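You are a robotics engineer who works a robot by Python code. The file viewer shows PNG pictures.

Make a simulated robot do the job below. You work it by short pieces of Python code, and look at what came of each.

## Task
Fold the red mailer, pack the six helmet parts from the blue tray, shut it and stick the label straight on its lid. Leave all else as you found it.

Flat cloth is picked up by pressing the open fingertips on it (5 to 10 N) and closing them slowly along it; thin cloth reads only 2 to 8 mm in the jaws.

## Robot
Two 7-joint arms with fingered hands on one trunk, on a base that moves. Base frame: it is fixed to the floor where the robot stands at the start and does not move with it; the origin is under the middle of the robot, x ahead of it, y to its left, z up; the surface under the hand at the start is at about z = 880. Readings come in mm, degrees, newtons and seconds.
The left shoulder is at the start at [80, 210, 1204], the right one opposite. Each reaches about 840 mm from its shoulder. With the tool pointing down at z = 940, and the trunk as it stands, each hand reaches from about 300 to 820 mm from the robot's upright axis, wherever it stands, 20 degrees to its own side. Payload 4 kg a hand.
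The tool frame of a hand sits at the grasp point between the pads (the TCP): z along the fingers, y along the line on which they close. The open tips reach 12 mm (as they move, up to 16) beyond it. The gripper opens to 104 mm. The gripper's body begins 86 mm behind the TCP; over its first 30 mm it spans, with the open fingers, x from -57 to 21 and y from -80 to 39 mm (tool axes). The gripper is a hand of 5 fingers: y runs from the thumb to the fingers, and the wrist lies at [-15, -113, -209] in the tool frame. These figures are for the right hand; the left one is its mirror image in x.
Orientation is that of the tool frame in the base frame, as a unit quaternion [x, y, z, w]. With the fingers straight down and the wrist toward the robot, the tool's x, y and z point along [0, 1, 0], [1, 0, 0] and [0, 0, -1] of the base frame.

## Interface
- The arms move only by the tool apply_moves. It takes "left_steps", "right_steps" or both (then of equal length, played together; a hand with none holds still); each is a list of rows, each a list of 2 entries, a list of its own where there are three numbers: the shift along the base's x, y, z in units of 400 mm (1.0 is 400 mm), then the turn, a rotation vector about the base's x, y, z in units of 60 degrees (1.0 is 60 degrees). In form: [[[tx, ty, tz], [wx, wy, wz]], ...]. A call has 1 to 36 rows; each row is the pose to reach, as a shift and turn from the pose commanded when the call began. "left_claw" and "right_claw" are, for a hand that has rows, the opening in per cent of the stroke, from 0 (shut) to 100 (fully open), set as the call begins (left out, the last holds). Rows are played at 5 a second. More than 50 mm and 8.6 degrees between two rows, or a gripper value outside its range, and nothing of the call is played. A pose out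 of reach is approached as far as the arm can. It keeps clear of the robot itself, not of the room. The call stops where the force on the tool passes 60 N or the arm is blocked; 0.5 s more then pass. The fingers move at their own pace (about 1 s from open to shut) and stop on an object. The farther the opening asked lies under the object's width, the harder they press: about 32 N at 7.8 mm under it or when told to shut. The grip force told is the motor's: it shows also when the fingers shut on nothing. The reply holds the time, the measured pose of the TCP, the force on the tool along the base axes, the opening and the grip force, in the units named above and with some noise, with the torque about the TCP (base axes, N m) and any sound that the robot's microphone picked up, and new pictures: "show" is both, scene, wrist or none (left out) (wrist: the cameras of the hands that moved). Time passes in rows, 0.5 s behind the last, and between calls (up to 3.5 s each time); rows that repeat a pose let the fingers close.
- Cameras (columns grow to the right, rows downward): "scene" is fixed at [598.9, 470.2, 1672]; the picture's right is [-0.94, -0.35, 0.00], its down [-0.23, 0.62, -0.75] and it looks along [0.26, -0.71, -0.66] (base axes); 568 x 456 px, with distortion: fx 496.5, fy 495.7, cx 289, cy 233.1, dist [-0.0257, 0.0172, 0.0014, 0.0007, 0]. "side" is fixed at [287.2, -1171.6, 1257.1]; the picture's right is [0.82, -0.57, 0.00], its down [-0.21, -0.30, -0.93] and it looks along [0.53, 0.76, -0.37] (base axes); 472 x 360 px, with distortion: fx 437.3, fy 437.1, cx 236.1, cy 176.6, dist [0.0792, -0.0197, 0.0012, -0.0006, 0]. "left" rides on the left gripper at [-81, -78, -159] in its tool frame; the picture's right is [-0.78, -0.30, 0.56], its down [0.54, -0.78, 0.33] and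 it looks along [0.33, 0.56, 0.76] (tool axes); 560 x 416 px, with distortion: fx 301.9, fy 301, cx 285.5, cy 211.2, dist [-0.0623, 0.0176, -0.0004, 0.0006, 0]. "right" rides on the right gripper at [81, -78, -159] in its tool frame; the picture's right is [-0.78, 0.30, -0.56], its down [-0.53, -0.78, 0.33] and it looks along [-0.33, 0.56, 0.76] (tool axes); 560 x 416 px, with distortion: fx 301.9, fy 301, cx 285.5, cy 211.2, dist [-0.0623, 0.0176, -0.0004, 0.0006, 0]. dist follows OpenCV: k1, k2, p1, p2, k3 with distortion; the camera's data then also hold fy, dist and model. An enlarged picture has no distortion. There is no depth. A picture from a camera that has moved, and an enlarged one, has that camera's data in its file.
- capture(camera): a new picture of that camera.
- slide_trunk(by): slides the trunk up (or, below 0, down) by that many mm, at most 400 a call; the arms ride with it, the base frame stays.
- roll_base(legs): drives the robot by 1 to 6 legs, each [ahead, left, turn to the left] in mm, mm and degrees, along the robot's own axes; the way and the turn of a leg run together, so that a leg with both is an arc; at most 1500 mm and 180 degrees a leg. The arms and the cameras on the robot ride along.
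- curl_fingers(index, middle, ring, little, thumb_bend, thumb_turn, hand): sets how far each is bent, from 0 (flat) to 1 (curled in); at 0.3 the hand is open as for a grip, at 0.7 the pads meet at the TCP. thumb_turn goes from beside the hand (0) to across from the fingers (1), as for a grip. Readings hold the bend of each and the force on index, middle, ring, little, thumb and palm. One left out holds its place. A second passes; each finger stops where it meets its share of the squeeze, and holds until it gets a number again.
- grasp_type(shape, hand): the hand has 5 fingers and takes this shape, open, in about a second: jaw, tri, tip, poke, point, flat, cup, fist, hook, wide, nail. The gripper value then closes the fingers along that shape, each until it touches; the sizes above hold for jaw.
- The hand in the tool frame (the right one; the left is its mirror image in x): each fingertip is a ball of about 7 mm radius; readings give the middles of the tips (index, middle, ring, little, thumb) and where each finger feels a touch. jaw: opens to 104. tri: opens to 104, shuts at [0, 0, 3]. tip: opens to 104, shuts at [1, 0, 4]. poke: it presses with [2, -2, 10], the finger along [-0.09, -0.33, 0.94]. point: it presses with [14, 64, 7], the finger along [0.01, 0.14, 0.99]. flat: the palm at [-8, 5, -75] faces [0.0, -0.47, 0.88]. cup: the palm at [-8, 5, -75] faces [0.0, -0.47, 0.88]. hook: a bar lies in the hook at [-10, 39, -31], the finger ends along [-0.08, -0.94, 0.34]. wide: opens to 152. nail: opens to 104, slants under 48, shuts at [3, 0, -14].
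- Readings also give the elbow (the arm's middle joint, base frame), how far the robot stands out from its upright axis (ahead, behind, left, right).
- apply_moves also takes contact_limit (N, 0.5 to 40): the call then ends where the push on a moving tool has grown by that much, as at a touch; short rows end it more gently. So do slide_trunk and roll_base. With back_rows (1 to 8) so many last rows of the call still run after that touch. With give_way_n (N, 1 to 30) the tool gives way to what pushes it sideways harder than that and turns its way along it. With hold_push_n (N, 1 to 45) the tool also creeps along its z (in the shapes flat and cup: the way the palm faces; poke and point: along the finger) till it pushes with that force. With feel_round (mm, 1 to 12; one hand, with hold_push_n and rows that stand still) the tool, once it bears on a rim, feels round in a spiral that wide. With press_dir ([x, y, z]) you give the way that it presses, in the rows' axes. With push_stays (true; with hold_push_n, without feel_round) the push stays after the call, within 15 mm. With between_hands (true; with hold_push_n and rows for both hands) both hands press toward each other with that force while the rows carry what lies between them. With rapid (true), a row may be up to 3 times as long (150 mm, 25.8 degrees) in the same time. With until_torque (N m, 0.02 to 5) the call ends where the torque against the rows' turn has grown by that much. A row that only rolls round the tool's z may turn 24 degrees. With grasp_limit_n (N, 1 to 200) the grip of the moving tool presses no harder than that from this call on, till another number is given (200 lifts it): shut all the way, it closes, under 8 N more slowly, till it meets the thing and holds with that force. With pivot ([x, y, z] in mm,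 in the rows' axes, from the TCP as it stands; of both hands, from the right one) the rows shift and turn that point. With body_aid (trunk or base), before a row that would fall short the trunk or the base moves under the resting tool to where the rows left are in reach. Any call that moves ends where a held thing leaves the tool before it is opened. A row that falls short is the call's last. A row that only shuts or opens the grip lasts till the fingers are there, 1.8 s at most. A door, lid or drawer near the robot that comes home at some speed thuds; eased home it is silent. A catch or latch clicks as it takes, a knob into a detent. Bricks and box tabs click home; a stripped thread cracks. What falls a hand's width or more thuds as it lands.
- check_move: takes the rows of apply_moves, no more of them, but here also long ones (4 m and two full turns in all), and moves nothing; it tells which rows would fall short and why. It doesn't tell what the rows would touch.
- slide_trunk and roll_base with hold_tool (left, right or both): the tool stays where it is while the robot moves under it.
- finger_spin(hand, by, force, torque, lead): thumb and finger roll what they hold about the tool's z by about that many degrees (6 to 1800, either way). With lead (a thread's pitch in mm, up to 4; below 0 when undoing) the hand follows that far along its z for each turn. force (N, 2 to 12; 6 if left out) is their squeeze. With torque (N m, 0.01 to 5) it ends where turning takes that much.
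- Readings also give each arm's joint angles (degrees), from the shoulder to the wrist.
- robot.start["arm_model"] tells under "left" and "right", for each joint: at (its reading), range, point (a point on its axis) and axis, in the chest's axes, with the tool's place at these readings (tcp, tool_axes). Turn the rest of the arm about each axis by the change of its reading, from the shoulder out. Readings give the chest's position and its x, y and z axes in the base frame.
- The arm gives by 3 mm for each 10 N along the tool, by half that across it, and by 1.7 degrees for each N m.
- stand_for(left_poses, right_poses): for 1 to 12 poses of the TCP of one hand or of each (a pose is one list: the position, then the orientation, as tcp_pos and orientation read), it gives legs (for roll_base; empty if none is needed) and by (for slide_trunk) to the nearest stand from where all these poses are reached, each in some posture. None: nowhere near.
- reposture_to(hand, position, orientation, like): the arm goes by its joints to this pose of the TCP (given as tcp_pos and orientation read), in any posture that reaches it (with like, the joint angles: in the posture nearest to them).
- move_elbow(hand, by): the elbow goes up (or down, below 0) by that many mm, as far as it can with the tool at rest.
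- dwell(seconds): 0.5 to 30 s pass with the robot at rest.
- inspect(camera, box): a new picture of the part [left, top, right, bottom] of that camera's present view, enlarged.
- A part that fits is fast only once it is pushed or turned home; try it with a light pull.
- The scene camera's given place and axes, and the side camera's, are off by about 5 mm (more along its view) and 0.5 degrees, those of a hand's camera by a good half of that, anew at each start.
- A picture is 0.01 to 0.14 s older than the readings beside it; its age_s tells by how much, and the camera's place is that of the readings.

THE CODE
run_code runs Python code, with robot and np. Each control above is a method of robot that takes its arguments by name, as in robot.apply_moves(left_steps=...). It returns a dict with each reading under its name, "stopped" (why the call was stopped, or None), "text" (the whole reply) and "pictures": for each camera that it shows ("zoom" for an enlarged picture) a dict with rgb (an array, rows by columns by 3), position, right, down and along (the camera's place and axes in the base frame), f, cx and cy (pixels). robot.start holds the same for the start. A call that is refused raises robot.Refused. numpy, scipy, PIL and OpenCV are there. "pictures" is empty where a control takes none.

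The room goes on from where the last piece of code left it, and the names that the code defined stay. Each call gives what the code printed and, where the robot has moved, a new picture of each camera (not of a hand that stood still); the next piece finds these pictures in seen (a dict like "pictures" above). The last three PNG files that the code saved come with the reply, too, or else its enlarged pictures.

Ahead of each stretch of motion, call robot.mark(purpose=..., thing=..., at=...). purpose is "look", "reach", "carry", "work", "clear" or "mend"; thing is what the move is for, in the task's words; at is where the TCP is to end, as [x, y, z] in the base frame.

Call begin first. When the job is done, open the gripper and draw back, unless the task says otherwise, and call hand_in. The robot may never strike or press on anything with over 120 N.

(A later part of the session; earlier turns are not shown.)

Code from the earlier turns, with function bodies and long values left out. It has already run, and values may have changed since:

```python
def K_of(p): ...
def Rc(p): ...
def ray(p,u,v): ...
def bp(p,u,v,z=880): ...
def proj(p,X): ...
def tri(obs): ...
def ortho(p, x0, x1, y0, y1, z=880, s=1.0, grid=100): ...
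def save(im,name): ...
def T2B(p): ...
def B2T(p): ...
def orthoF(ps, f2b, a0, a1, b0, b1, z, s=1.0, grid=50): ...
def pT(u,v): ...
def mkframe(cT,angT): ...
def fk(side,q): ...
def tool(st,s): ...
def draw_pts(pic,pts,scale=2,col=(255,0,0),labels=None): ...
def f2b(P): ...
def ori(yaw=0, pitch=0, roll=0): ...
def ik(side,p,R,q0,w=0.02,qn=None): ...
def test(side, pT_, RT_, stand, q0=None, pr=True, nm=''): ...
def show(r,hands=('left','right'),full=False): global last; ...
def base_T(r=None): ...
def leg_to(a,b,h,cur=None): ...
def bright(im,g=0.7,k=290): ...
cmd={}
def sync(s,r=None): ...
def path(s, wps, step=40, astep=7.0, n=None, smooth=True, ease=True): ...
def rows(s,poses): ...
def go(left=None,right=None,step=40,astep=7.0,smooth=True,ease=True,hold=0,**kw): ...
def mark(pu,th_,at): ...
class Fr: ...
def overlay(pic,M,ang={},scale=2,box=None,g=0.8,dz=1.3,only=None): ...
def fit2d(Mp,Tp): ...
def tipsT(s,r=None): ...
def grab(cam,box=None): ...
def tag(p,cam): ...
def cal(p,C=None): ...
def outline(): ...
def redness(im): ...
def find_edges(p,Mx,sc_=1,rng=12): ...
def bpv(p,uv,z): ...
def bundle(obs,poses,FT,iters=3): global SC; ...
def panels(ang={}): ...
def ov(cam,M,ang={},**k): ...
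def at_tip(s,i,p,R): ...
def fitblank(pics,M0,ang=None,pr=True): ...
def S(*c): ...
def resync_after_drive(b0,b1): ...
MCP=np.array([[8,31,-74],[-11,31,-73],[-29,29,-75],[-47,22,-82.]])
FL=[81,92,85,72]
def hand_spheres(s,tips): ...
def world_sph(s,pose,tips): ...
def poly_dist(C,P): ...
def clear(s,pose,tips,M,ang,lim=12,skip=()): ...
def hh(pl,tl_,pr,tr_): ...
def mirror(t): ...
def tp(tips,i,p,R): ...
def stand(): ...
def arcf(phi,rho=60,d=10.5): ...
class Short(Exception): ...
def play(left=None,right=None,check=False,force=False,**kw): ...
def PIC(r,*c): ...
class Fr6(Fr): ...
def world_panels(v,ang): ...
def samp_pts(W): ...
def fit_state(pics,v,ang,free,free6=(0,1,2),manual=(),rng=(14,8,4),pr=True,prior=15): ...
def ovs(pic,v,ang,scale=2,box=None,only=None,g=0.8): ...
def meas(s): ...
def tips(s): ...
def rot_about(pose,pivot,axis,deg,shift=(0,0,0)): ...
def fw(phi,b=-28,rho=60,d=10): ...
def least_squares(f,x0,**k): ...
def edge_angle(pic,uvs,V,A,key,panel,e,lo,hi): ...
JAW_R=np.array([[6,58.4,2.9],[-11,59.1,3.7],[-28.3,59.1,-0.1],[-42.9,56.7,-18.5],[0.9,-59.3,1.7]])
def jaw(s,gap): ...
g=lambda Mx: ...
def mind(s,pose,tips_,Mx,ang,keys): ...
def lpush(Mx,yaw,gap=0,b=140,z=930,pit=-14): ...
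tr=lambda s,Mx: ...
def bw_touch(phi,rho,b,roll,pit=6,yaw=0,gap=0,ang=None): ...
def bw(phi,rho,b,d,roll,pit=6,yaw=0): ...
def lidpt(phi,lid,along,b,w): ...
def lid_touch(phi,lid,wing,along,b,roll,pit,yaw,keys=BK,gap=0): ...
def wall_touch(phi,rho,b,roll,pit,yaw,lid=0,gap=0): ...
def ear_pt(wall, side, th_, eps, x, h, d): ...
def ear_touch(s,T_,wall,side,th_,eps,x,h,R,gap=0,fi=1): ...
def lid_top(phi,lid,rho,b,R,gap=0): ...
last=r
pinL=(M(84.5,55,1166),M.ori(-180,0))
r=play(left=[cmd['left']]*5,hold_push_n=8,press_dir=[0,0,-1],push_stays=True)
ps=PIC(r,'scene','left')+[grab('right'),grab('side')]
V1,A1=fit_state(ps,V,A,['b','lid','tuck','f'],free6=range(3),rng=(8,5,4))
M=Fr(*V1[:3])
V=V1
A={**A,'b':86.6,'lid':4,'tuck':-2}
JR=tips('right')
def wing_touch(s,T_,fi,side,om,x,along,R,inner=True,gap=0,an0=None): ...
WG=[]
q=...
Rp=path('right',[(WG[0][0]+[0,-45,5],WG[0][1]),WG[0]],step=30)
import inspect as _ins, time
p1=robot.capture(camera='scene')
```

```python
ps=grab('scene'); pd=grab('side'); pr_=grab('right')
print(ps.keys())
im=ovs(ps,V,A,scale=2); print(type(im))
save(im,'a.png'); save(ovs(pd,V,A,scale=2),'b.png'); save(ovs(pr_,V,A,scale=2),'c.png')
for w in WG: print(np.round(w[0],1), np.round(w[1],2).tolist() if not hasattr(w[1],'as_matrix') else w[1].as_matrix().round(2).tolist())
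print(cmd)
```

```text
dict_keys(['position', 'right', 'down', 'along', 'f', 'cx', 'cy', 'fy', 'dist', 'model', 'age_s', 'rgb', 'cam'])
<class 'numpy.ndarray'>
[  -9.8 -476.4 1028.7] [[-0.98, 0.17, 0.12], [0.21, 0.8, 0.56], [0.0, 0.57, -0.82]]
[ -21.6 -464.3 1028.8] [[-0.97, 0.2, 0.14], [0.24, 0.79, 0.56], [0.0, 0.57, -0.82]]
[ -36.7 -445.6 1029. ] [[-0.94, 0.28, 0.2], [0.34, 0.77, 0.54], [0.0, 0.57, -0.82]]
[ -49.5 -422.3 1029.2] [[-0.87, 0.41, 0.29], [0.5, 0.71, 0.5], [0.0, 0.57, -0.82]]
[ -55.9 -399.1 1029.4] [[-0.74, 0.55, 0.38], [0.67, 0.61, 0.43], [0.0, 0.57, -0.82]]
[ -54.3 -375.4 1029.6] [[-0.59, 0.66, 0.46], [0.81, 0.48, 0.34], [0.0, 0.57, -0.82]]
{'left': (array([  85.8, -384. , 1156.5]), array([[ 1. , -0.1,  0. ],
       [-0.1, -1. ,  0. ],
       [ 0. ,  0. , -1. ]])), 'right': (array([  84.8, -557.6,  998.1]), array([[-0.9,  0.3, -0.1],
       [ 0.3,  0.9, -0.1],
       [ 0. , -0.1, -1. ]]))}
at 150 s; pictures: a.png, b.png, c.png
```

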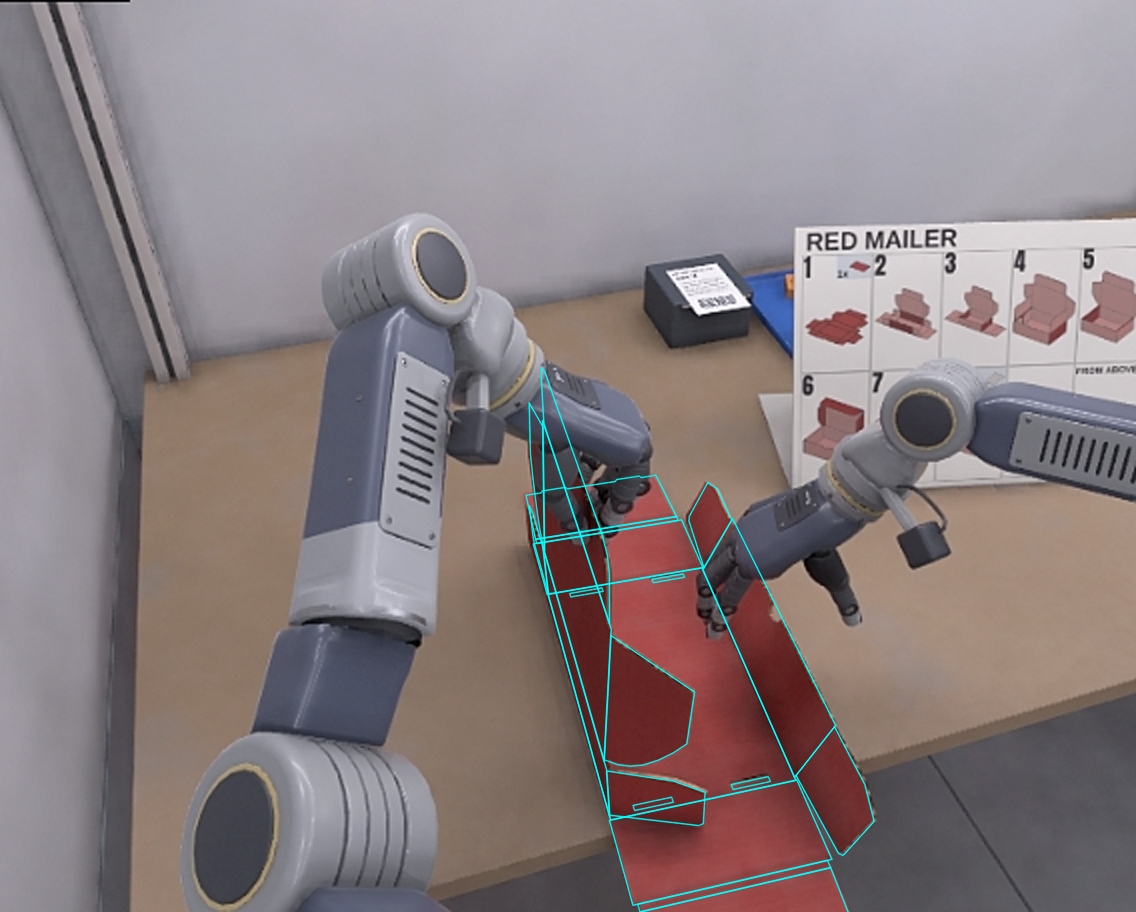

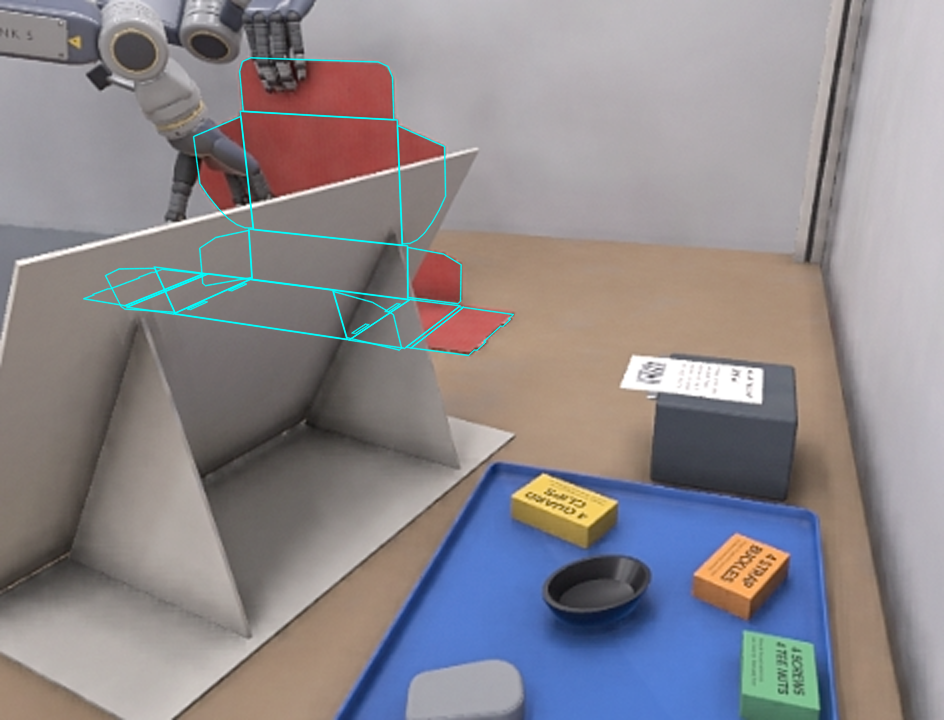

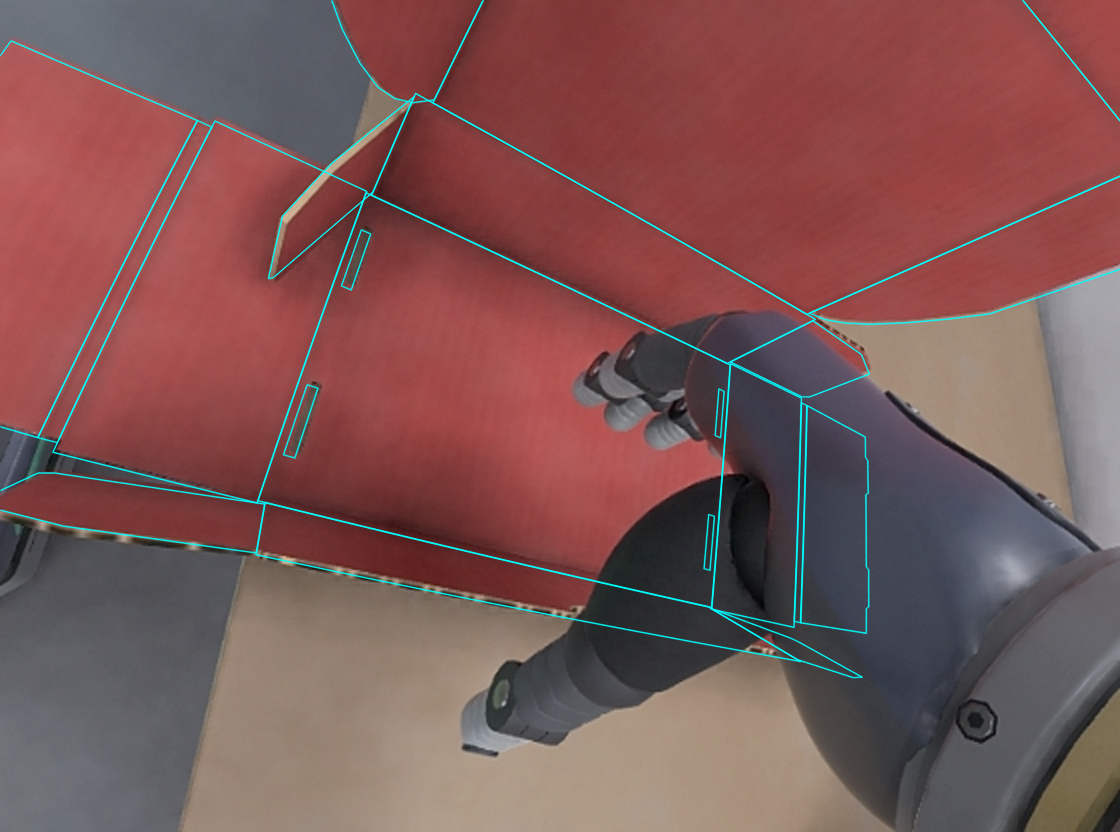

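```python
import dis
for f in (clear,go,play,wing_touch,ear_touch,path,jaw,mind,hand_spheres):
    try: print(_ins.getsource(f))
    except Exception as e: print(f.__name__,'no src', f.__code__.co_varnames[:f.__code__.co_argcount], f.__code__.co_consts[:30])
M=Fr(*V[:3])
for gap in (0,104):
    print('gap',gap)
    for w,om in zip(WG,(49,30,10,-10,-30,-46)):
        an=dict(A); an['wL']=om
        print(om, clear('right',w,jaw('right',gap),M,an,lim=12))
```

```text
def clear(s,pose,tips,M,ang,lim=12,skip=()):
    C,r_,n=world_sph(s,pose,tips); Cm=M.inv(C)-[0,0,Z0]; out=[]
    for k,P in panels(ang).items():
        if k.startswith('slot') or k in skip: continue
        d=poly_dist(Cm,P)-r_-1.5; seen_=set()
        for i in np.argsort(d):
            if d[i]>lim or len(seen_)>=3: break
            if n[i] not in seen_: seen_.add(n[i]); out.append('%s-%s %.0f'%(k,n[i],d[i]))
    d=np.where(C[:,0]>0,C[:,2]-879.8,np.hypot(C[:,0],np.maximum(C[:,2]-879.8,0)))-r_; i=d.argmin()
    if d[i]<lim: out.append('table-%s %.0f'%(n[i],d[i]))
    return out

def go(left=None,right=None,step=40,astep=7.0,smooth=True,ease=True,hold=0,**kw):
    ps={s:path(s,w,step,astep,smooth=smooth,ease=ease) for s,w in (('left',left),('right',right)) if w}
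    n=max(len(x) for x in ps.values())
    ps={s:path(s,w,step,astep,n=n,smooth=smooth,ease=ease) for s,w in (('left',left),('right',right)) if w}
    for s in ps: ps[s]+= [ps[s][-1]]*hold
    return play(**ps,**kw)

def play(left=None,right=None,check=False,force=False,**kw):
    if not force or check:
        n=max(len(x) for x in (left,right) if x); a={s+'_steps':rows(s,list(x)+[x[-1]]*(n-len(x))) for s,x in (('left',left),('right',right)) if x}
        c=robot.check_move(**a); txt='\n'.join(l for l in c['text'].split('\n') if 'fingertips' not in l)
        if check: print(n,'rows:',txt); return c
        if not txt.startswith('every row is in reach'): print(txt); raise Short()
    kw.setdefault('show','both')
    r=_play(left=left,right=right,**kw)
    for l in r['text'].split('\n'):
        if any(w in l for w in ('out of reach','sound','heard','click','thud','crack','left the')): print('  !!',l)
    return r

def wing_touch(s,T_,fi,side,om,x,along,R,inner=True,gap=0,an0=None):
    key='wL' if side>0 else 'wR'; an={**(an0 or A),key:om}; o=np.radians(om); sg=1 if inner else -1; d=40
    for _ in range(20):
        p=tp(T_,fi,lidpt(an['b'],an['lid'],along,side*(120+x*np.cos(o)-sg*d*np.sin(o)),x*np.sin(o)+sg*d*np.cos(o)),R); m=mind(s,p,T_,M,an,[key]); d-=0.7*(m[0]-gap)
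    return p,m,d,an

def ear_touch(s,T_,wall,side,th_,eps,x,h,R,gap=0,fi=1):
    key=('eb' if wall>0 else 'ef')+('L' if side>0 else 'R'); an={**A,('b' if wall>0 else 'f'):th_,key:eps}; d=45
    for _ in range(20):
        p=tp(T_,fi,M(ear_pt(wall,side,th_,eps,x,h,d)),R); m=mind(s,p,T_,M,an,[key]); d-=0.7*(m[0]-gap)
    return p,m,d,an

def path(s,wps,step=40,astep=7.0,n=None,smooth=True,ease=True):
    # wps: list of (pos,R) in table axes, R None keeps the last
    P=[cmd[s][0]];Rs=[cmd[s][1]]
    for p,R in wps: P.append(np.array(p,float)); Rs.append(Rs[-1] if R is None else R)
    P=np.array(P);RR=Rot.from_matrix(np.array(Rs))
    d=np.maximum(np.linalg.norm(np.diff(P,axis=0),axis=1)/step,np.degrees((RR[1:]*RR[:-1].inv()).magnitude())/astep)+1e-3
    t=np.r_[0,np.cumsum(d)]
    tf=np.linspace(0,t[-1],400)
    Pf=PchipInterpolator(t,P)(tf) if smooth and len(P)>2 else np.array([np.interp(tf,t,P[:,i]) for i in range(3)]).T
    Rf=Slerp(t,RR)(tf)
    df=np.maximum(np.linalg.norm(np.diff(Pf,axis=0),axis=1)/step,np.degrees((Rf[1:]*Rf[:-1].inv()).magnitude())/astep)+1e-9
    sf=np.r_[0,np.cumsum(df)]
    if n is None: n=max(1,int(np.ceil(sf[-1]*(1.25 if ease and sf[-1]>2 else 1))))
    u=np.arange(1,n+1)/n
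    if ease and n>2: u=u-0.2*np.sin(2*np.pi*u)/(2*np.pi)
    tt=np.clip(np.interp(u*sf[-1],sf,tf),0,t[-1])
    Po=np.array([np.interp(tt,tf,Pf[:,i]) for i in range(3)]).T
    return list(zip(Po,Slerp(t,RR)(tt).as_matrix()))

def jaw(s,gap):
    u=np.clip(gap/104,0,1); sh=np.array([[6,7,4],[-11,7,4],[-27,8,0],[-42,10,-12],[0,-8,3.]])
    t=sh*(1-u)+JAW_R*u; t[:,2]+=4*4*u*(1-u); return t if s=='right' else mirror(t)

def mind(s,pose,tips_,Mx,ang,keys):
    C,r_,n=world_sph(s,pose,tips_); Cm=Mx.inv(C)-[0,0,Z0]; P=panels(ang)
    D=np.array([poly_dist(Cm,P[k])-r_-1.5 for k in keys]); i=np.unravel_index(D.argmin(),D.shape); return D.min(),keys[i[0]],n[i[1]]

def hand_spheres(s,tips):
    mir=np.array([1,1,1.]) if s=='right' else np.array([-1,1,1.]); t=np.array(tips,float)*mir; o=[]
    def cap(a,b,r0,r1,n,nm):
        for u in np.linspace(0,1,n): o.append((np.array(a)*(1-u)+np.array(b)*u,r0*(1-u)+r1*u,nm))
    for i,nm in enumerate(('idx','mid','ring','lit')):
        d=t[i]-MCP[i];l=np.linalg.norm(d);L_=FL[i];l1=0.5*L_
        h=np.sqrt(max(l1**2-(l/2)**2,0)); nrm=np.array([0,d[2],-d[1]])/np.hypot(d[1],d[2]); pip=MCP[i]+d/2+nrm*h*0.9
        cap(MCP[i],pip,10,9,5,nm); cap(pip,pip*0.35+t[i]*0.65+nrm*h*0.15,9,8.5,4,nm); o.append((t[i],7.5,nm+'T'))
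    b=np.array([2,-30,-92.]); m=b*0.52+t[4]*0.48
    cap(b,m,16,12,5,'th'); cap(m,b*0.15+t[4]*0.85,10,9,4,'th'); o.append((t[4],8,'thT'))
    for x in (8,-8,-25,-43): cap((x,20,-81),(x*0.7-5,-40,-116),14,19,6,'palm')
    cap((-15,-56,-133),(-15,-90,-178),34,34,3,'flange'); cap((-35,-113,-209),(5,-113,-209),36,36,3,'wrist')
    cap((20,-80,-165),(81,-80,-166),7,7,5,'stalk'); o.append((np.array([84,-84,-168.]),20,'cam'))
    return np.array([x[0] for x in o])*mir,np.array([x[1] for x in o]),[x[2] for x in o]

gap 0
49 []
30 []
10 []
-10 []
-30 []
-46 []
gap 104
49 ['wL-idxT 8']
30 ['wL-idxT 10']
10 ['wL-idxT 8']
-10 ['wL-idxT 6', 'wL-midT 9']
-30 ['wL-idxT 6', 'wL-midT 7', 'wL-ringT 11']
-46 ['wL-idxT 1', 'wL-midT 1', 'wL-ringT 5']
at 150 s; pictures: none, as the robot has not moved
```

```python
mark('mend','red mailer: lid wing that got bent in',WG[-1][0])
r=go(right=[(WG[0][0]+[0,-45,5],WG[0][1])]+WG,step=25,astep=6,hold=1)
show(r)
P_=PIC(r,'scene','right')
an=dict(A); an['wL']=-46
save(ovs(P_[0],V,an,scale=2),'a.png'); save(ovs(P_[1],V,an,scale=2),'b.png'); save(ovs(grab('side'),V,an,scale=2),'c.png')
```

```text
t 155.2 stopped None {}
  right T [ -53.1 -373.  1032.3] yaw,pitch,roll [36.1 34.8  0.1] F [-0.8 -0.9 -0.4] gap 96.4 grip 0.1 ff [1.4, 0.2, 0.0, 0.0, 0.0, 0.0] elbow [-327. -751.  998.] q [ 12.  19. -69. 109. -16. -51.  33.]
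t 155.2 stopped None {}
  left T [  85.9 -383.3 1158.7] yaw,pitch,roll [-94.5   0.1   0.1] F [0.2 1.5 7.4] gap 0.0 grip 32.0 ff [17.2, 4.2, 5.8, 3.4, 31.5, 0.0] elbow [-138. -171. 1229.] q [  22.   82.  -47.   51.   91. -103.  -64.]
  right T [ -53.1 -373.  1032.3] yaw,pitch,roll [36.1 34.8  0.1] F [-0.8 -0.9 -0.4] gap 96.4 grip 0.1 ff [1.4, 0.2, 0.0, 0.0, 0.0, 0.0] elbow [-327. -751.  998.] q [ 12.  19. -69. 109. -16. -51.  33.]
at 155 s; pictures: scene, right, side, a.png, b.png, c.png
```

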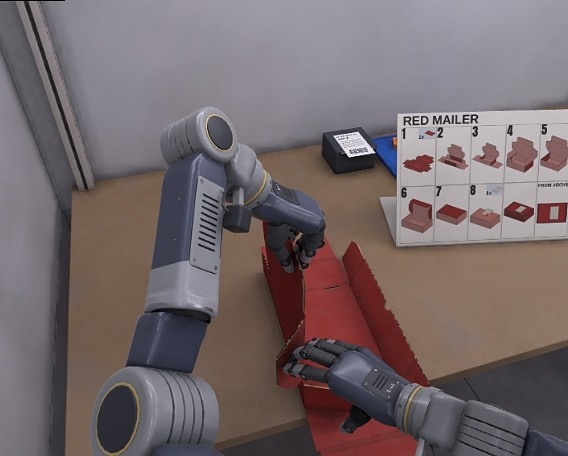

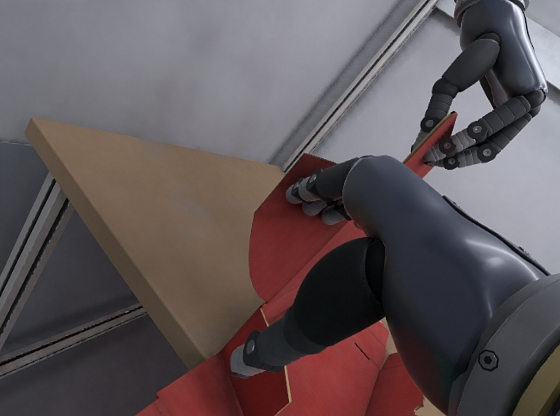

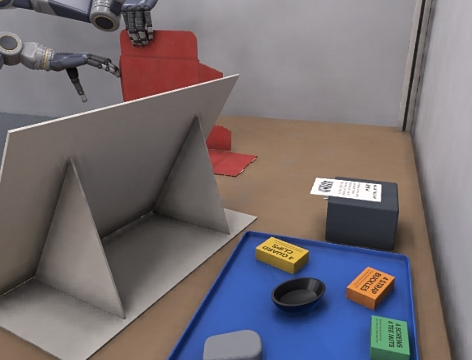

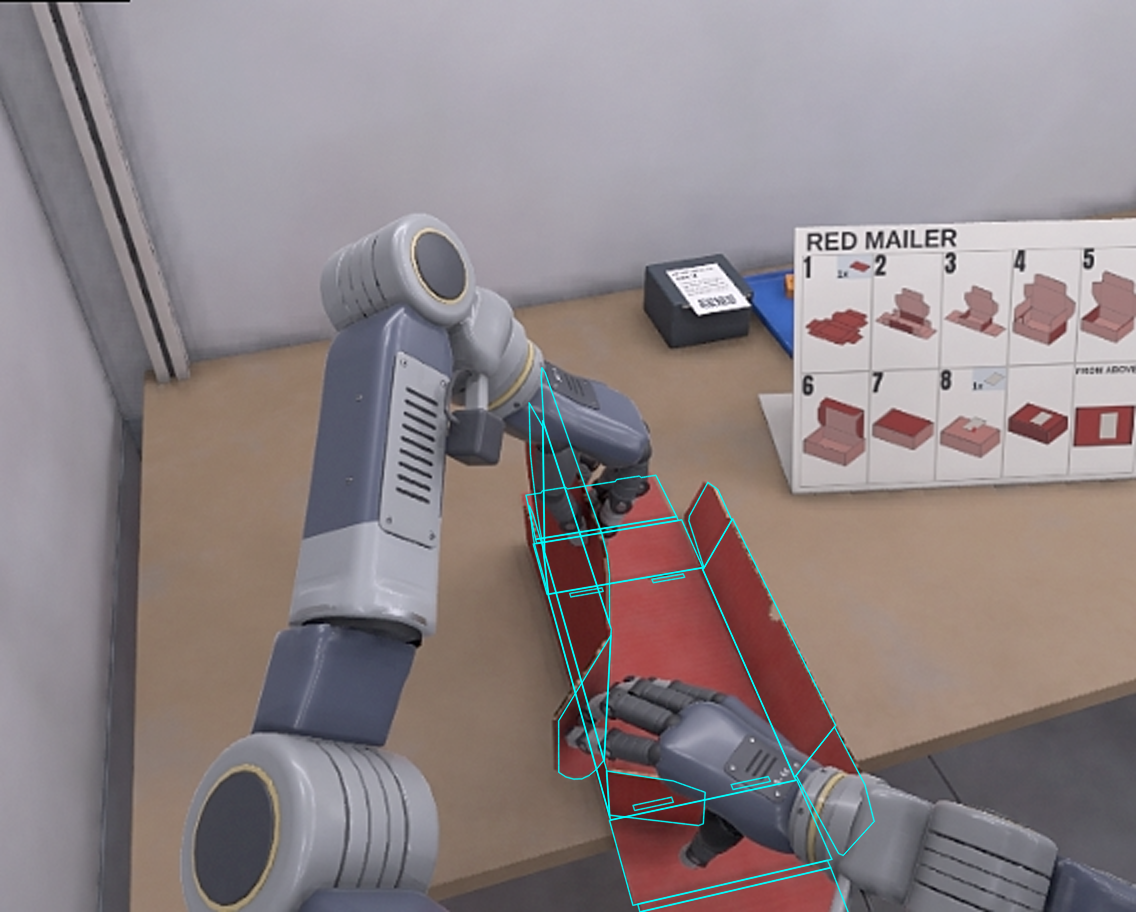

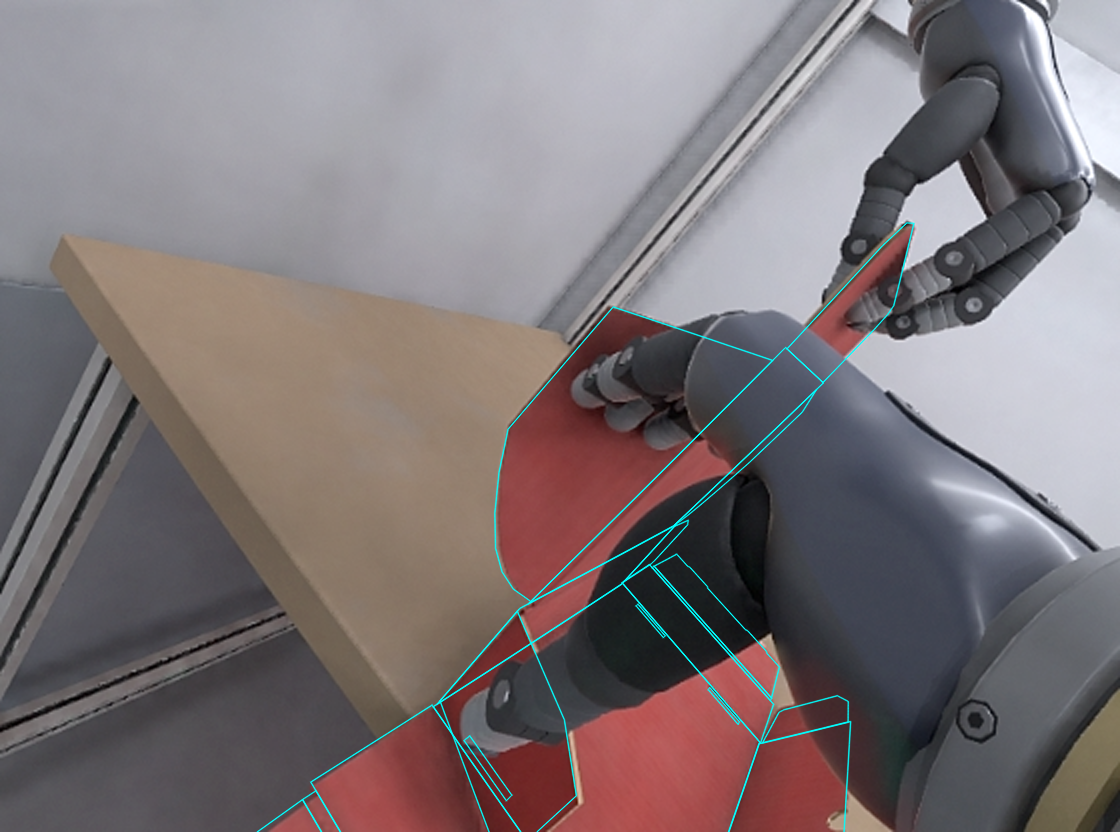

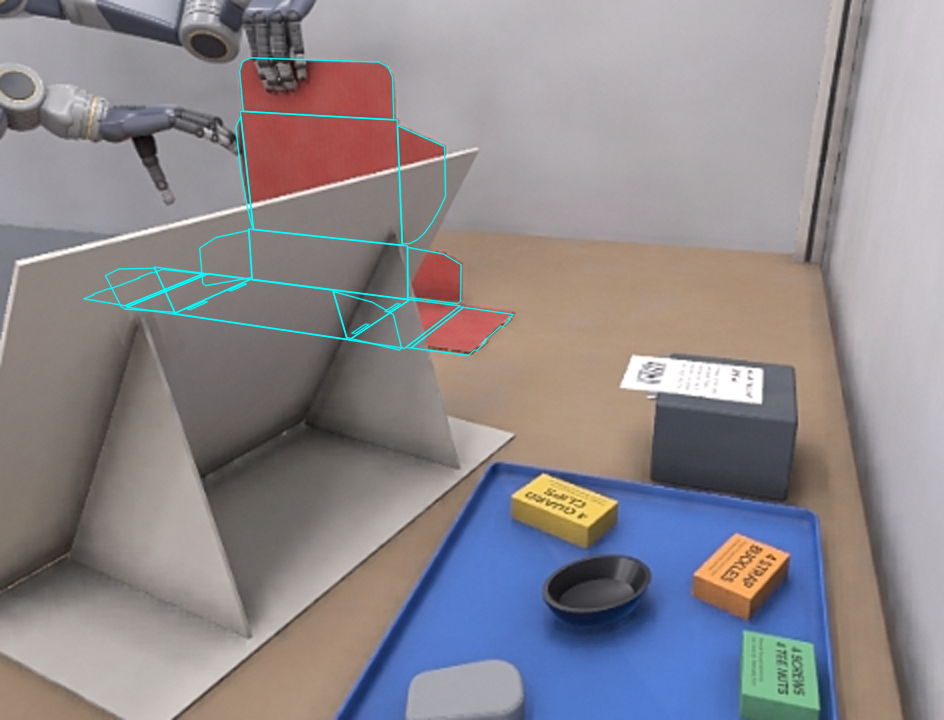

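```python
P=panels(A); print(P['ebL'].round(1)); print(P['efL'].round(1)); print(MCP,FL,JAW_R)
```

```text
[[ 84.5 128.    3. ]
 [ 14.7 156.3   7.1]
 [ 11.3 157.7  11.3]
 [ 14.3 157.7  61.8]
 [ 38.9 148.1  72.3]
 [ 88.7 128.   73.3]]
[[ -85.4  128.     2.8]
 [ -92.8  203.     0.1]
 [ -94.5  207.     3.7]
 [-111.8  207.    51.2]
 [-113.4  181.3   63.4]
 [-109.5  128.    69. ]]
[[  8.  31. -74.]
 [-11.  31. -73.]
 [-29.  29. -75.]
 [-47.  22. -82.]] [81, 92, 85, 72] [[  6.   58.4   2.9]
 [-11.   59.1   3.7]
 [-28.3  59.1  -0.1]
 [-42.9  56.7 -18.5]
 [  0.9 -59.3   1.7]]
at 155 s; pictures: none, as the robot has not moved
```

```python
M=Fr(*V[:3]); A['wL']=5
TJ=jaw('right',104)
EG=[]
for eps,gap,yaw in ((-6,10,36),(15,0,36),(40,0,34),(65,0,32),(90,0,30),(115,0,28),(140,0,26),(160,0,24),(170,0,24)):
    R=ori(yaw,36,0); th=72 if eps<120 else 68
    p,m,d,an=ear_touch('right',TJ,-1,1,th,eps,56,36,R,gap=gap,fi=4)
    EG.append(p); thp=p[0]+R@TJ[4]
    print(eps,p[0].round(0),'thumb',thp.round(0),M.inv(thp).round(0),m,round(d,1),clear('right',p,TJ,M,an,lim=14), hh(cmd['left'],jaw('left',0),p,TJ))
pre=(EG[0][0]+[0,-12,52],EG[0][1]); mid=(cmd['right'][0]*0.5+pre[0]*0.5+[-8,0,14],EG[0][1])
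for q in path('right',[mid,pre,EG[0]],step=15): print(q[0].round(0),clear('right',q,TJ,M,A,lim=14))
go(right=[mid,pre]+EG,step=28,check=True)
```

```text
-6 [ -14. -555.  942.] thumb [ -53. -582.  906.] [-124.  181.  906.] (np.float64(10.000000085493586), 'efL', 'th') 24.5 ['efL-th 10'] idxT/mid 204
15 [ -16. -523.  952.] thumb [ -55. -550.  916.] [-93. 185. 916.] (np.float64(3.85165321858949e-09), 'efL', 'th') 11.9 ['efL-th 0', 'efL-thT 2'] idxT/mid 176
40 [  -5. -501.  960.] thumb [ -45. -526.  924.] [-68. 177. 924.] (np.float64(4.121186947259048e-09), 'efL', 'thT') 9.5 ['efL-thT 0', 'efL-th 0'] idxT/mid 154
65 [  14. -486.  966.] thumb [ -27. -510.  930.] [-51. 160. 930.] (np.float64(4.122659547078911e-09), 'efL', 'thT') 9.5 ['efL-thT 0', 'efL-th 2'] idxT/mid 136
90 [  38. -480.  969.] thumb [  -3. -503.  933.] [-42. 138. 933.] (np.float64(4.12479295164303e-09), 'efL', 'thT') 9.5 ['efL-thT 0', 'efL-th 3'] idxT/mid 126
115 [  63. -485.  968.] thumb [  21. -506.  932.] [-43. 113. 932.] (np.float64(4.127155506239433e-09), 'efL', 'thT') 9.5 ['efL-thT 0', 'efL-th 4'] mid/mid 128
140 [  84. -502.  967.] thumb [  42. -522.  931.] [-58.  91. 931.] (np.float64(4.129161013111116e-09), 'efL', 'thT') 9.5 ['efL-thT 0', 'efL-th 4'] mid/idx 138
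160 [  96. -519.  961.] thumb [  53. -537.  925.] [-72.  79. 925.] (np.float64(4.130455977247038e-09), 'efL', 'thT') 9.5 ['efL-thT 0', 'efL-th 4'] mid/idx 150
170 [ 100. -527.  958.] thumb [  57. -546.  922.] [-80.  74. 922.] (np.float64(4.130910724597925e-09), 'efL', 'thT') 9.5 ['f-thT 10', 'f-th 12', 'efL-thT 0', 'efL-th 3'] mid/idx 158
[ -54. -385. 1030.] ['lid-ringT 13', 'wL-mid -9', 'wL-ringT -5', 'wL-idx -4']
[ -53. -394. 1029.] ['wL-idx -10', 'wL-mid -8', 'wL-midT -7']
[ -52. -404. 1029.] ['wL-idx -9', 'wL-idxT -4', 'wL-midT -1']
[ -51. -415. 1029.] ['wL-idxT -3', 'wL-idx 2', 'wL-midT 10']
[ -49. -426. 1028.] ['wL-idxT 8', 'wL-idx 13']
[ -48. -437. 1028.] []
[ -46. -450. 1027.] []
[ -44. -463. 1026.] []
[ -41. -476. 1025.] []
[ -38. -489. 1024.] []
[ -35. -503. 1022.] []
[ -31. -516. 1019.] []
[ -27. -529. 1016.] []
[ -23. -541. 1012.] []
[ -19. -553. 1008.] []
[ -16. -563. 1001.] []
[ -14. -567.  991.] []
[ -14. -566.  980.] ['efL-thT 12']
[ -14. -564.  970.] ['efL-th 13', 'efL-thT 13']
[ -14. -562.  960.] ['efL-th 11']
[ -14. -559.  951.] ['efL-th 10']
[ -14. -555.  942.] ['efL-th 8', 'efL-thT 14']
21 rows: every row is in reach
at 155 s; pictures: scene, side
```

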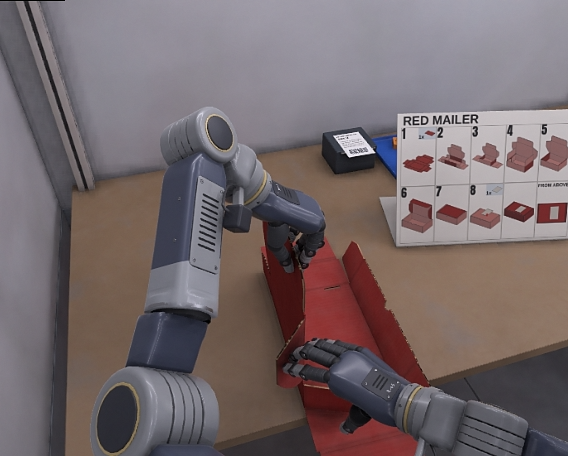

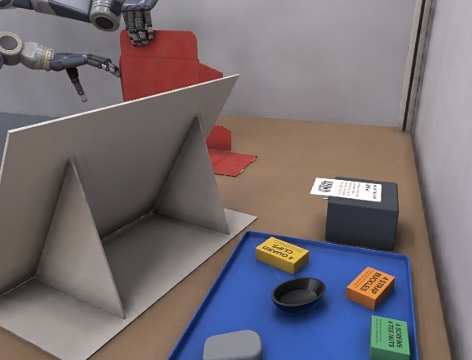

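```python
mark('work','red mailer: near front ear, folded in',EG[-2][0])
r=go(right=[mid,pre]+EG[:-1],step=24,hold=1)
show(r)
P_=PIC(r,'scene','right')
an=dict(A); an['efL']=160; an['f']=68
save(ovs(P_[0],V,an,scale=3,box=(230,220,480,456)),'a.png'); save(ovs(P_[1],V,an,scale=2),'b.png')
```

```text
t 160.5 stopped None {}
  right T [  97.8 -517.3  962.9] yaw,pitch,roll [24.1 35.6  0.1] F [-0.1  1.6  1.4] gap 91.1 grip 0.1 ff [0.0, 0.0, 0.0, 0.0, 0.7, 0.0] elbow [-341. -775.  996.] q [ 32.  20. -62.  91.   2. -28.  16.]
t 160.5 stopped None {}
  left T [  84.6 -381.5 1158.8] yaw,pitch,roll [-94.3   0.   -0.3] F [0.5 0.3 8.2] gap 0.0 grip 31.6 ff [20.2, 4.1, 3.9, 2.5, 31.1, 0.0] elbow [-141. -173. 1227.] q [  22.   82.  -47.   52.   91. -103.  -63.]
  right T [  97.8 -517.3  962.9] yaw,pitch,roll [24.1 35.6  0.1] F [-0.1  1.6  1.4] gap 91.1 grip 0.1 ff [0.0, 0.0, 0.0, 0.0, 0.7, 0.0] elbow [-341. -775.  996.] q [ 32.  20. -62.  91.   2. -28.  16.]
at 161 s; pictures: scene, right, side, a.png, b.png
```

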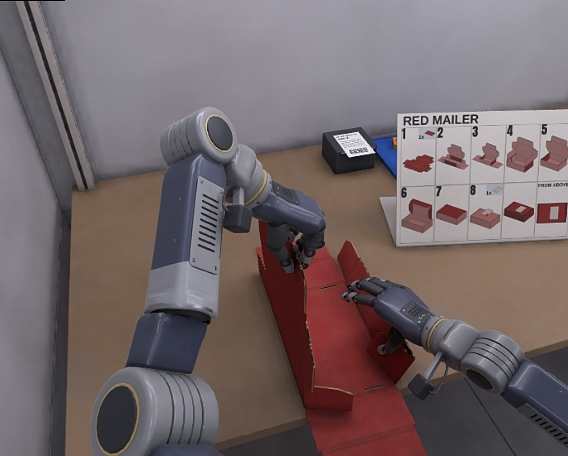

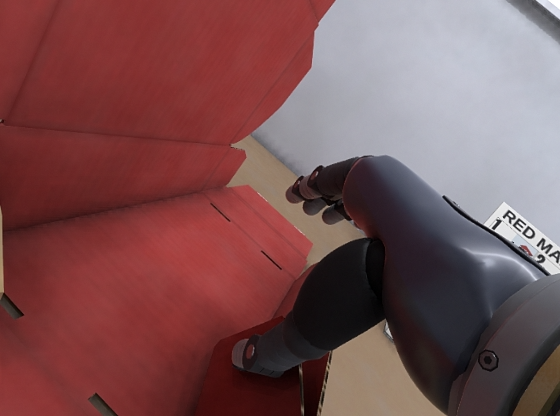

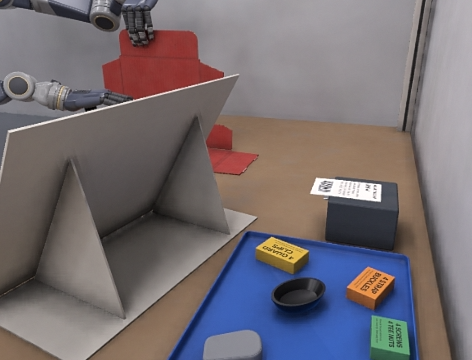

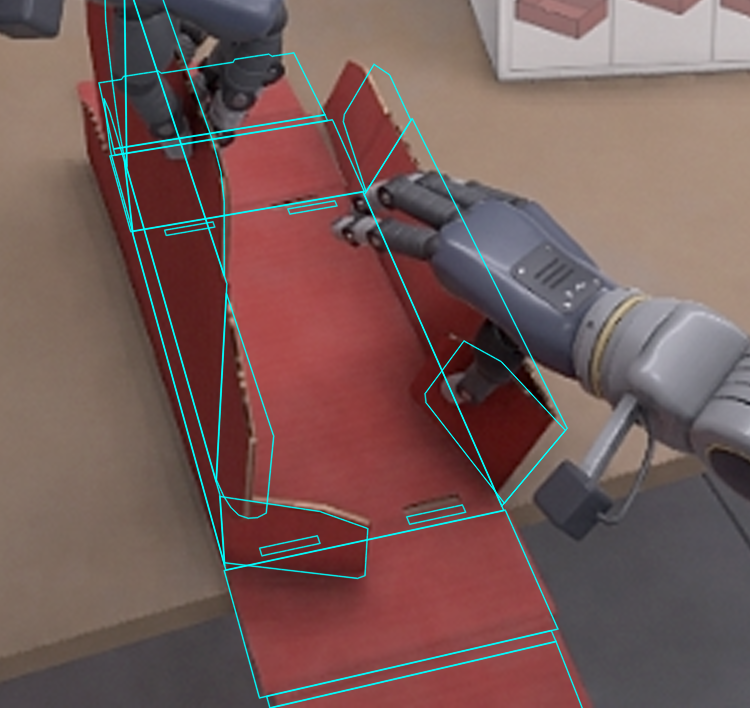

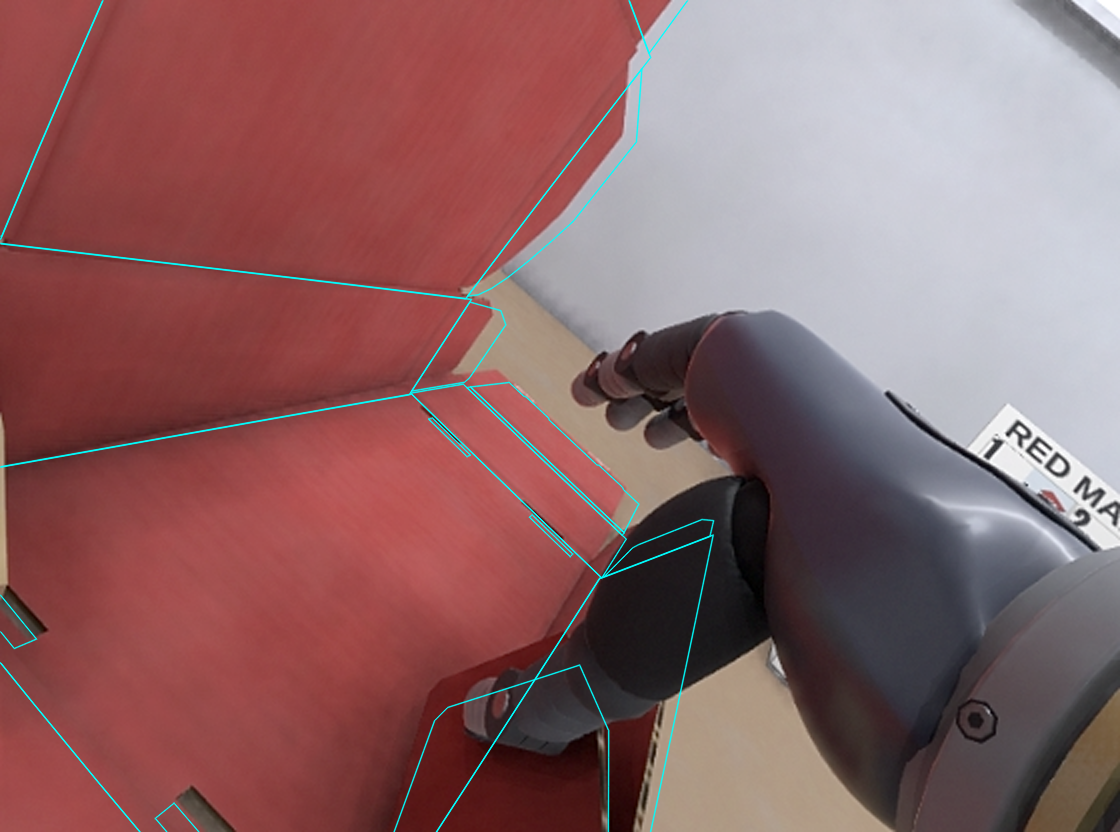

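```python
an=dict(A); an['efL']=160; an['f']=72; an['wL']=-5
pics=[P_[0],P_[1],grab('side')]
out=fit_state(pics,V,an,['f','b','lid','wL','efL','ebL','efR','wR','ebR'],free6=range(3))
print(out)
print(np.array(tips('right')).round(1))
```

```text
pose [ 140.3 -465.8   88.4    0.5    0.     0. ] {'f': 71.8, 'efL': 156.9, 'efR': -6.3, 'b': 89.9, 'lid': 0.0, 'wL': -6.7, 'tuck': -2.0, 'ebL': 68.0, 'wR': -0.2, 'ebR': -1.9} [98, 76, 89] med 0.52
(array([ 140.3, -465.8,   88.4,    0.5,    0. ,    0. ]), {'f': np.float64(71.76958393647217), 'efL': np.float64(156.94597459987452), 'efR': np.float64(-6.2572840041836555), 'b': np.float64(89.9331690172882), 'lid': np.float64(0.01708468338914696), 'wL': np.float64(-6.705963267597163), 'tuck': -2, 'ebL': np.float64(68.0), 'wR': np.float64(-0.24811040027935718), 'ebR': np.float64(-1.9466506747077632)})
[[  6.2  58.3   3.3]
 [-10.9  58.9   3.4]
 [-27.8  59.4  -0.1]
 [-43.2  56.5 -19.3]
 [  1.7 -56.4   0.9]]
at 163 s; pictures: none, as the robot has not moved
```

```python
V,A2=out; A={k:float(x) for k,x in A2.items()}; M=Fr(*V[:3])
TJ=np.array(tips('right')); TC=jaw('right',0)
R=ori(24,36,0)
pE,m,d,an=ear_touch('right',TJ,-1,1,68,171,56,36,R,fi=4); print(pE[0].round(0),cmd['right'][0].round(0),clear('right',pE,TJ,M,an,lim=14))
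A['efL']=80
BG=[]
for eps,gap,yaw in ((68,10,42),(90,0,44),(115,0,48),(140,0,52),(160,0,55),(173,0,56)):
    R=ori(yaw,45,0); th=90 if eps<120 else 88
    p,m,d,an=ear_touch('right',TC,1,1,th,eps,52,34,R,gap=gap,fi=1)
    BG.append(p)
    print(eps,p[0].round(0),M.inv(p[0]).round(0),m,round(d,1),clear('right',p,TC,M,an,lim=16), hh(cmd['left'],jaw('left',0),p,TC))
```

```text
[ 106. -528.  955.] [  96. -519.  961.] ['f-thT 9', 'f-th 11', 'efL-thT 0', 'efL-th 3']
68 [ -59. -405.  913.] [ 55. 201. 913.] (np.float64(10.000000000177785), 'ebL', 'litT') 43.5 ['ebL-litT 10', 'ebL-lit 10', 'oL-thT 15', 'sL-thT 15'] idxT/ring 209
90 [ -25. -427.  913.] [ 34. 166. 913.] (np.float64(2.8994353584721466e-09), 'ebL', 'litT') 24.7 ['efL-lit 7', 'efL-litT 12', 'ebL-litT 0', 'ebL-lit 3', 'ebL-ring 4', 'oL-thT 15'] idxT/ring 196
115 [   8. -430.  913.] [ 32. 133. 913.] (np.float64(3.479897259239806e-09), 'ebL', 'ring') 15.1 ['base-thT 15', 'efL-palm 0', 'efL-th 13', 'ebL-ring 0', 'ebL-ringT 1', 'ebL-litT 3', 'oL-thT 15'] idxT/mid 180
140 [  32. -420.  914.] [ 43. 109. 914.] (np.float64(3.829009997957655e-09), 'ebL', 'mid') 12.1 ['efL-palm -11', 'efL-th -0', 'efL-flange 7', 'ebL-mid 0', 'ebL-midT 3', 'ebL-ring 3'] idxT/mid 166
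160 [  45. -408.  914.] [ 55.  97. 914.] (np.float64(3.73252895258247e-09), 'ebL', 'idxT') 12.9 ['base-thT 16', 'b-idxT 12', 'efL-palm -16', 'efL-flange -13', 'efL-th -6', 'ebL-idxT 0', 'ebL-mid 1', 'ebL-midT 4'] idxT/mid 160
173 [  50. -401.  914.] [ 62.  92. 914.] (np.float64(3.343425092339203e-09), 'ebL', 'idxT') 16.2 ['base-thT 15', 'f-flange 14', 'b-idxT 4', 'b-idx 9', 'b-mid 11', 'lid-mid 14', 'efL-flange -21', 'efL-palm -14', 'efL-th -0', 'ebL-idxT 0', 'ebL-mid 5', 'ebL-idx 5'] idxT/mid 157
at 163 s; pictures: none, as the robot has not moved
```

```python
res=[]
for yaw in (20,28,36,44):
  for pit in (28,36,44):
    for h in (36,48):
        R=ori(yaw,pit,0)
        p,m,d,an=ear_touch('right',TC,1,1,88,172,54,h,R,fi=0)
        print(yaw,pit,h,M.inv(p[0]).round(0),m[2],clear('right',p,TC,M,an,lim=14,skip=('ebL',)))
```

```text
20 28 36 [ 61.  81. 918.] idxT ['b-idxT 7', 'b-idx 8', 'lid-idx 9', 'lid-palm 12']
20 28 48 [ 61.  81. 930.] idxT ['b-idxT 7', 'b-idx 8', 'lid-idx 9', 'lid-palm 12']
20 36 36 [ 61.  81. 917.] idxT ['b-idxT 7', 'b-idx 8', 'lid-idx 11']
20 36 48 [ 61.  81. 929.] idxT ['b-idxT 7', 'b-idx 8', 'lid-idx 10']
20 44 36 [ 61.  81. 916.] idxT ['b-idxT 7', 'b-idx 9', 'lid-idx 13', 'efL-palm 9']
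20 44 48 [ 61.  81. 928.] idxT ['b-idxT 7', 'b-idx 9', 'lid-idx 11']
28 28 36 [ 60.  80. 918.] idxT ['b-idxT 7', 'b-idx 8', 'lid-idx 10']
28 28 48 [ 60.  80. 930.] idxT ['b-idxT 7', 'b-idx 8', 'lid-idx 9']
28 36 36 [ 60.  80. 917.] idxT ['b-idxT 7', 'b-idx 9', 'lid-idx 13', 'efL-palm 9']
28 36 48 [ 60.  80. 929.] idxT ['b-idxT 7', 'b-idx 9', 'lid-idx 11']
28 44 36 [ 60.  80. 916.] idxT ['b-idxT 7', 'b-idx 10', 'efL-palm -2', 'efL-flange 13']
28 44 48 [ 61.  80. 928.] idxT ['b-idxT 7', 'b-idx 10', 'lid-idx 13', 'efL-palm 8']
36 28 36 [ 60.  78. 918.] idxT ['b-idxT 7', 'b-idx 8', 'b-mid 14', 'lid-idx 11', 'lid-mid 14']
36 28 48 [ 60.  78. 930.] idxT ['b-idxT 7', 'b-idx 8', 'lid-idx 10', 'lid-mid 14']
36 36 36 [ 60.  78. 917.] idxT ['b-idxT 7', 'b-idx 9', 'efL-flange 5', 'efL-palm 6']
36 36 48 [ 60.  78. 929.] idxT ['b-idxT 7', 'b-idx 9', 'lid-idx 12']
36 44 36 [ 60.  78. 916.] idxT ['b-idxT 7', 'b-idx 11', 'efL-palm -10', 'efL-flange -1']
36 44 48 [ 60.  78. 928.] idxT ['b-idxT 7', 'b-idx 11', 'lid-idx 14', 'efL-palm 2', 'efL-flange 5']
44 28 36 [ 59.  77. 918.] idxT ['b-idxT 7', 'b-idx 9', 'b-mid 11', 'lid-mid 11', 'lid-idx 12', 'efL-flange 13']
44 28 48 [ 60.  77. 930.] idxT ['b-idxT 7', 'b-idx 9', 'b-mid 13', 'lid-idx 10', 'lid-mid 11']
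44 36 36 [ 59.  77. 917.] idxT ['b-idxT 7', 'b-idx 10', 'efL-flange -3', 'efL-palm 8']
44 36 48 [ 60.  77. 929.] idxT ['b-idxT 7', 'b-idx 10', 'lid-idx 13', 'efL-flange 8']
44 44 36 [ 59.  77. 916.] idxT ['b-idxT 7', 'b-idx 11', 'efL-flange -13', 'efL-palm -10', 'efL-th 9']
44 44 48 [ 60.  77. 928.] idxT ['b-idxT 7', 'b-idx 11', 'efL-flange -6', 'efL-palm 2', 'efL-th 14']
at 163 s; pictures: none, as the robot has not moved
```

```python
BG=[]
for eps,gap,yaw in ((68,12,22),(90,0,22),(115,0,24),(140,0,26),(160,0,27),(174,0,28)):
    R=ori(yaw,32,0); th=90 if eps<120 else 88.5
    p,m,d,an=ear_touch('right',TC,1,1,th,eps,46 if eps<100 else 54,42,R,gap=gap,fi=0)
    BG.append(p)
    print(eps,p[0].round(0),M.inv(p[0]).round(0),m[2],round(d,1),clear('right',p,TC,M,an,lim=16))
up1=(pE[0]+[-8,16,30],pE[1]); up2=(pE[0]+[-25,28,62],pE[1])
print('thumb',M.inv(up2[0]+up2[1]@TJ[4]))
for q in path('right',[pE,up1,up2],step=12): print(q[0].round(0),clear('right',q,TJ,M,{**A,'efL':171},lim=10), hh(cmd['left'],jaw('left',0),q,TJ))
go(right=[pE,up1,up2],step=22,check=True)
```

```text
68 [ -55. -408.  923.] [ 52. 197. 923.] litT 50.7 ['ebL-litT 12', 'ebL-ring 15', 'ebL-lit 16']
90 [ -17. -432.  923.] [ 30. 158. 923.] ring 25.5 ['efL-litT 3', 'efL-lit 4', 'efL-ringT 14', 'ebL-ring 0', 'ebL-mid 2', 'ebL-ringT 4']
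115 [  16. -443.  923.] [ 19. 125. 923.] mid 16.5 ['ebL-mid 0', 'ebL-ring 6', 'ebL-midT 7']
140 [  45. -428.  924.] [ 35.  97. 924.] mid 9.1 ['ebL-mid 0', 'ebL-idxT 0', 'ebL-idx 3']
160 [  57. -414.  923.] [ 49.  85. 923.] idxT 9.0 ['ebL-idxT 0', 'ebL-idx 2', 'ebL-mid 6']
174 [  63. -402.  923.] [ 62.  79. 923.] idxT 9.0 ['b-idxT 6', 'b-idx 6', 'b-mid 16', 'lid-idx 9', 'lid-mid 16', 'ebL-idxT 0', 'ebL-idx 1', 'ebL-mid 10']
thumb [-53.7 100.  983.2]
[ 101. -523.  958.] ['efL-thT 4', 'efL-th 6'] mid/idx 155
[ 106. -528.  955.] ['f-thT 7', 'f-th 8', 'efL-thT -2', 'efL-th -0'] mid/idx 160
[ 104. -523.  963.] ['efL-thT 4', 'efL-th 6'] mid/idx 151
[ 102. -519.  971.] [] mid/idx 142
[  99. -514.  980.] [] mid/idx 133
[  96. -510.  989.] [] mid/idx 124
[  92. -507.  998.] [] mid/idx 117
[  88. -504. 1005.] [] mid/idx 111
[  85. -502. 1011.] [] mid/idx 106
[  81. -500. 1017.] [] mid/idx 102
5 rows: every row is in reach
at 165 s; pictures: scene, side
```

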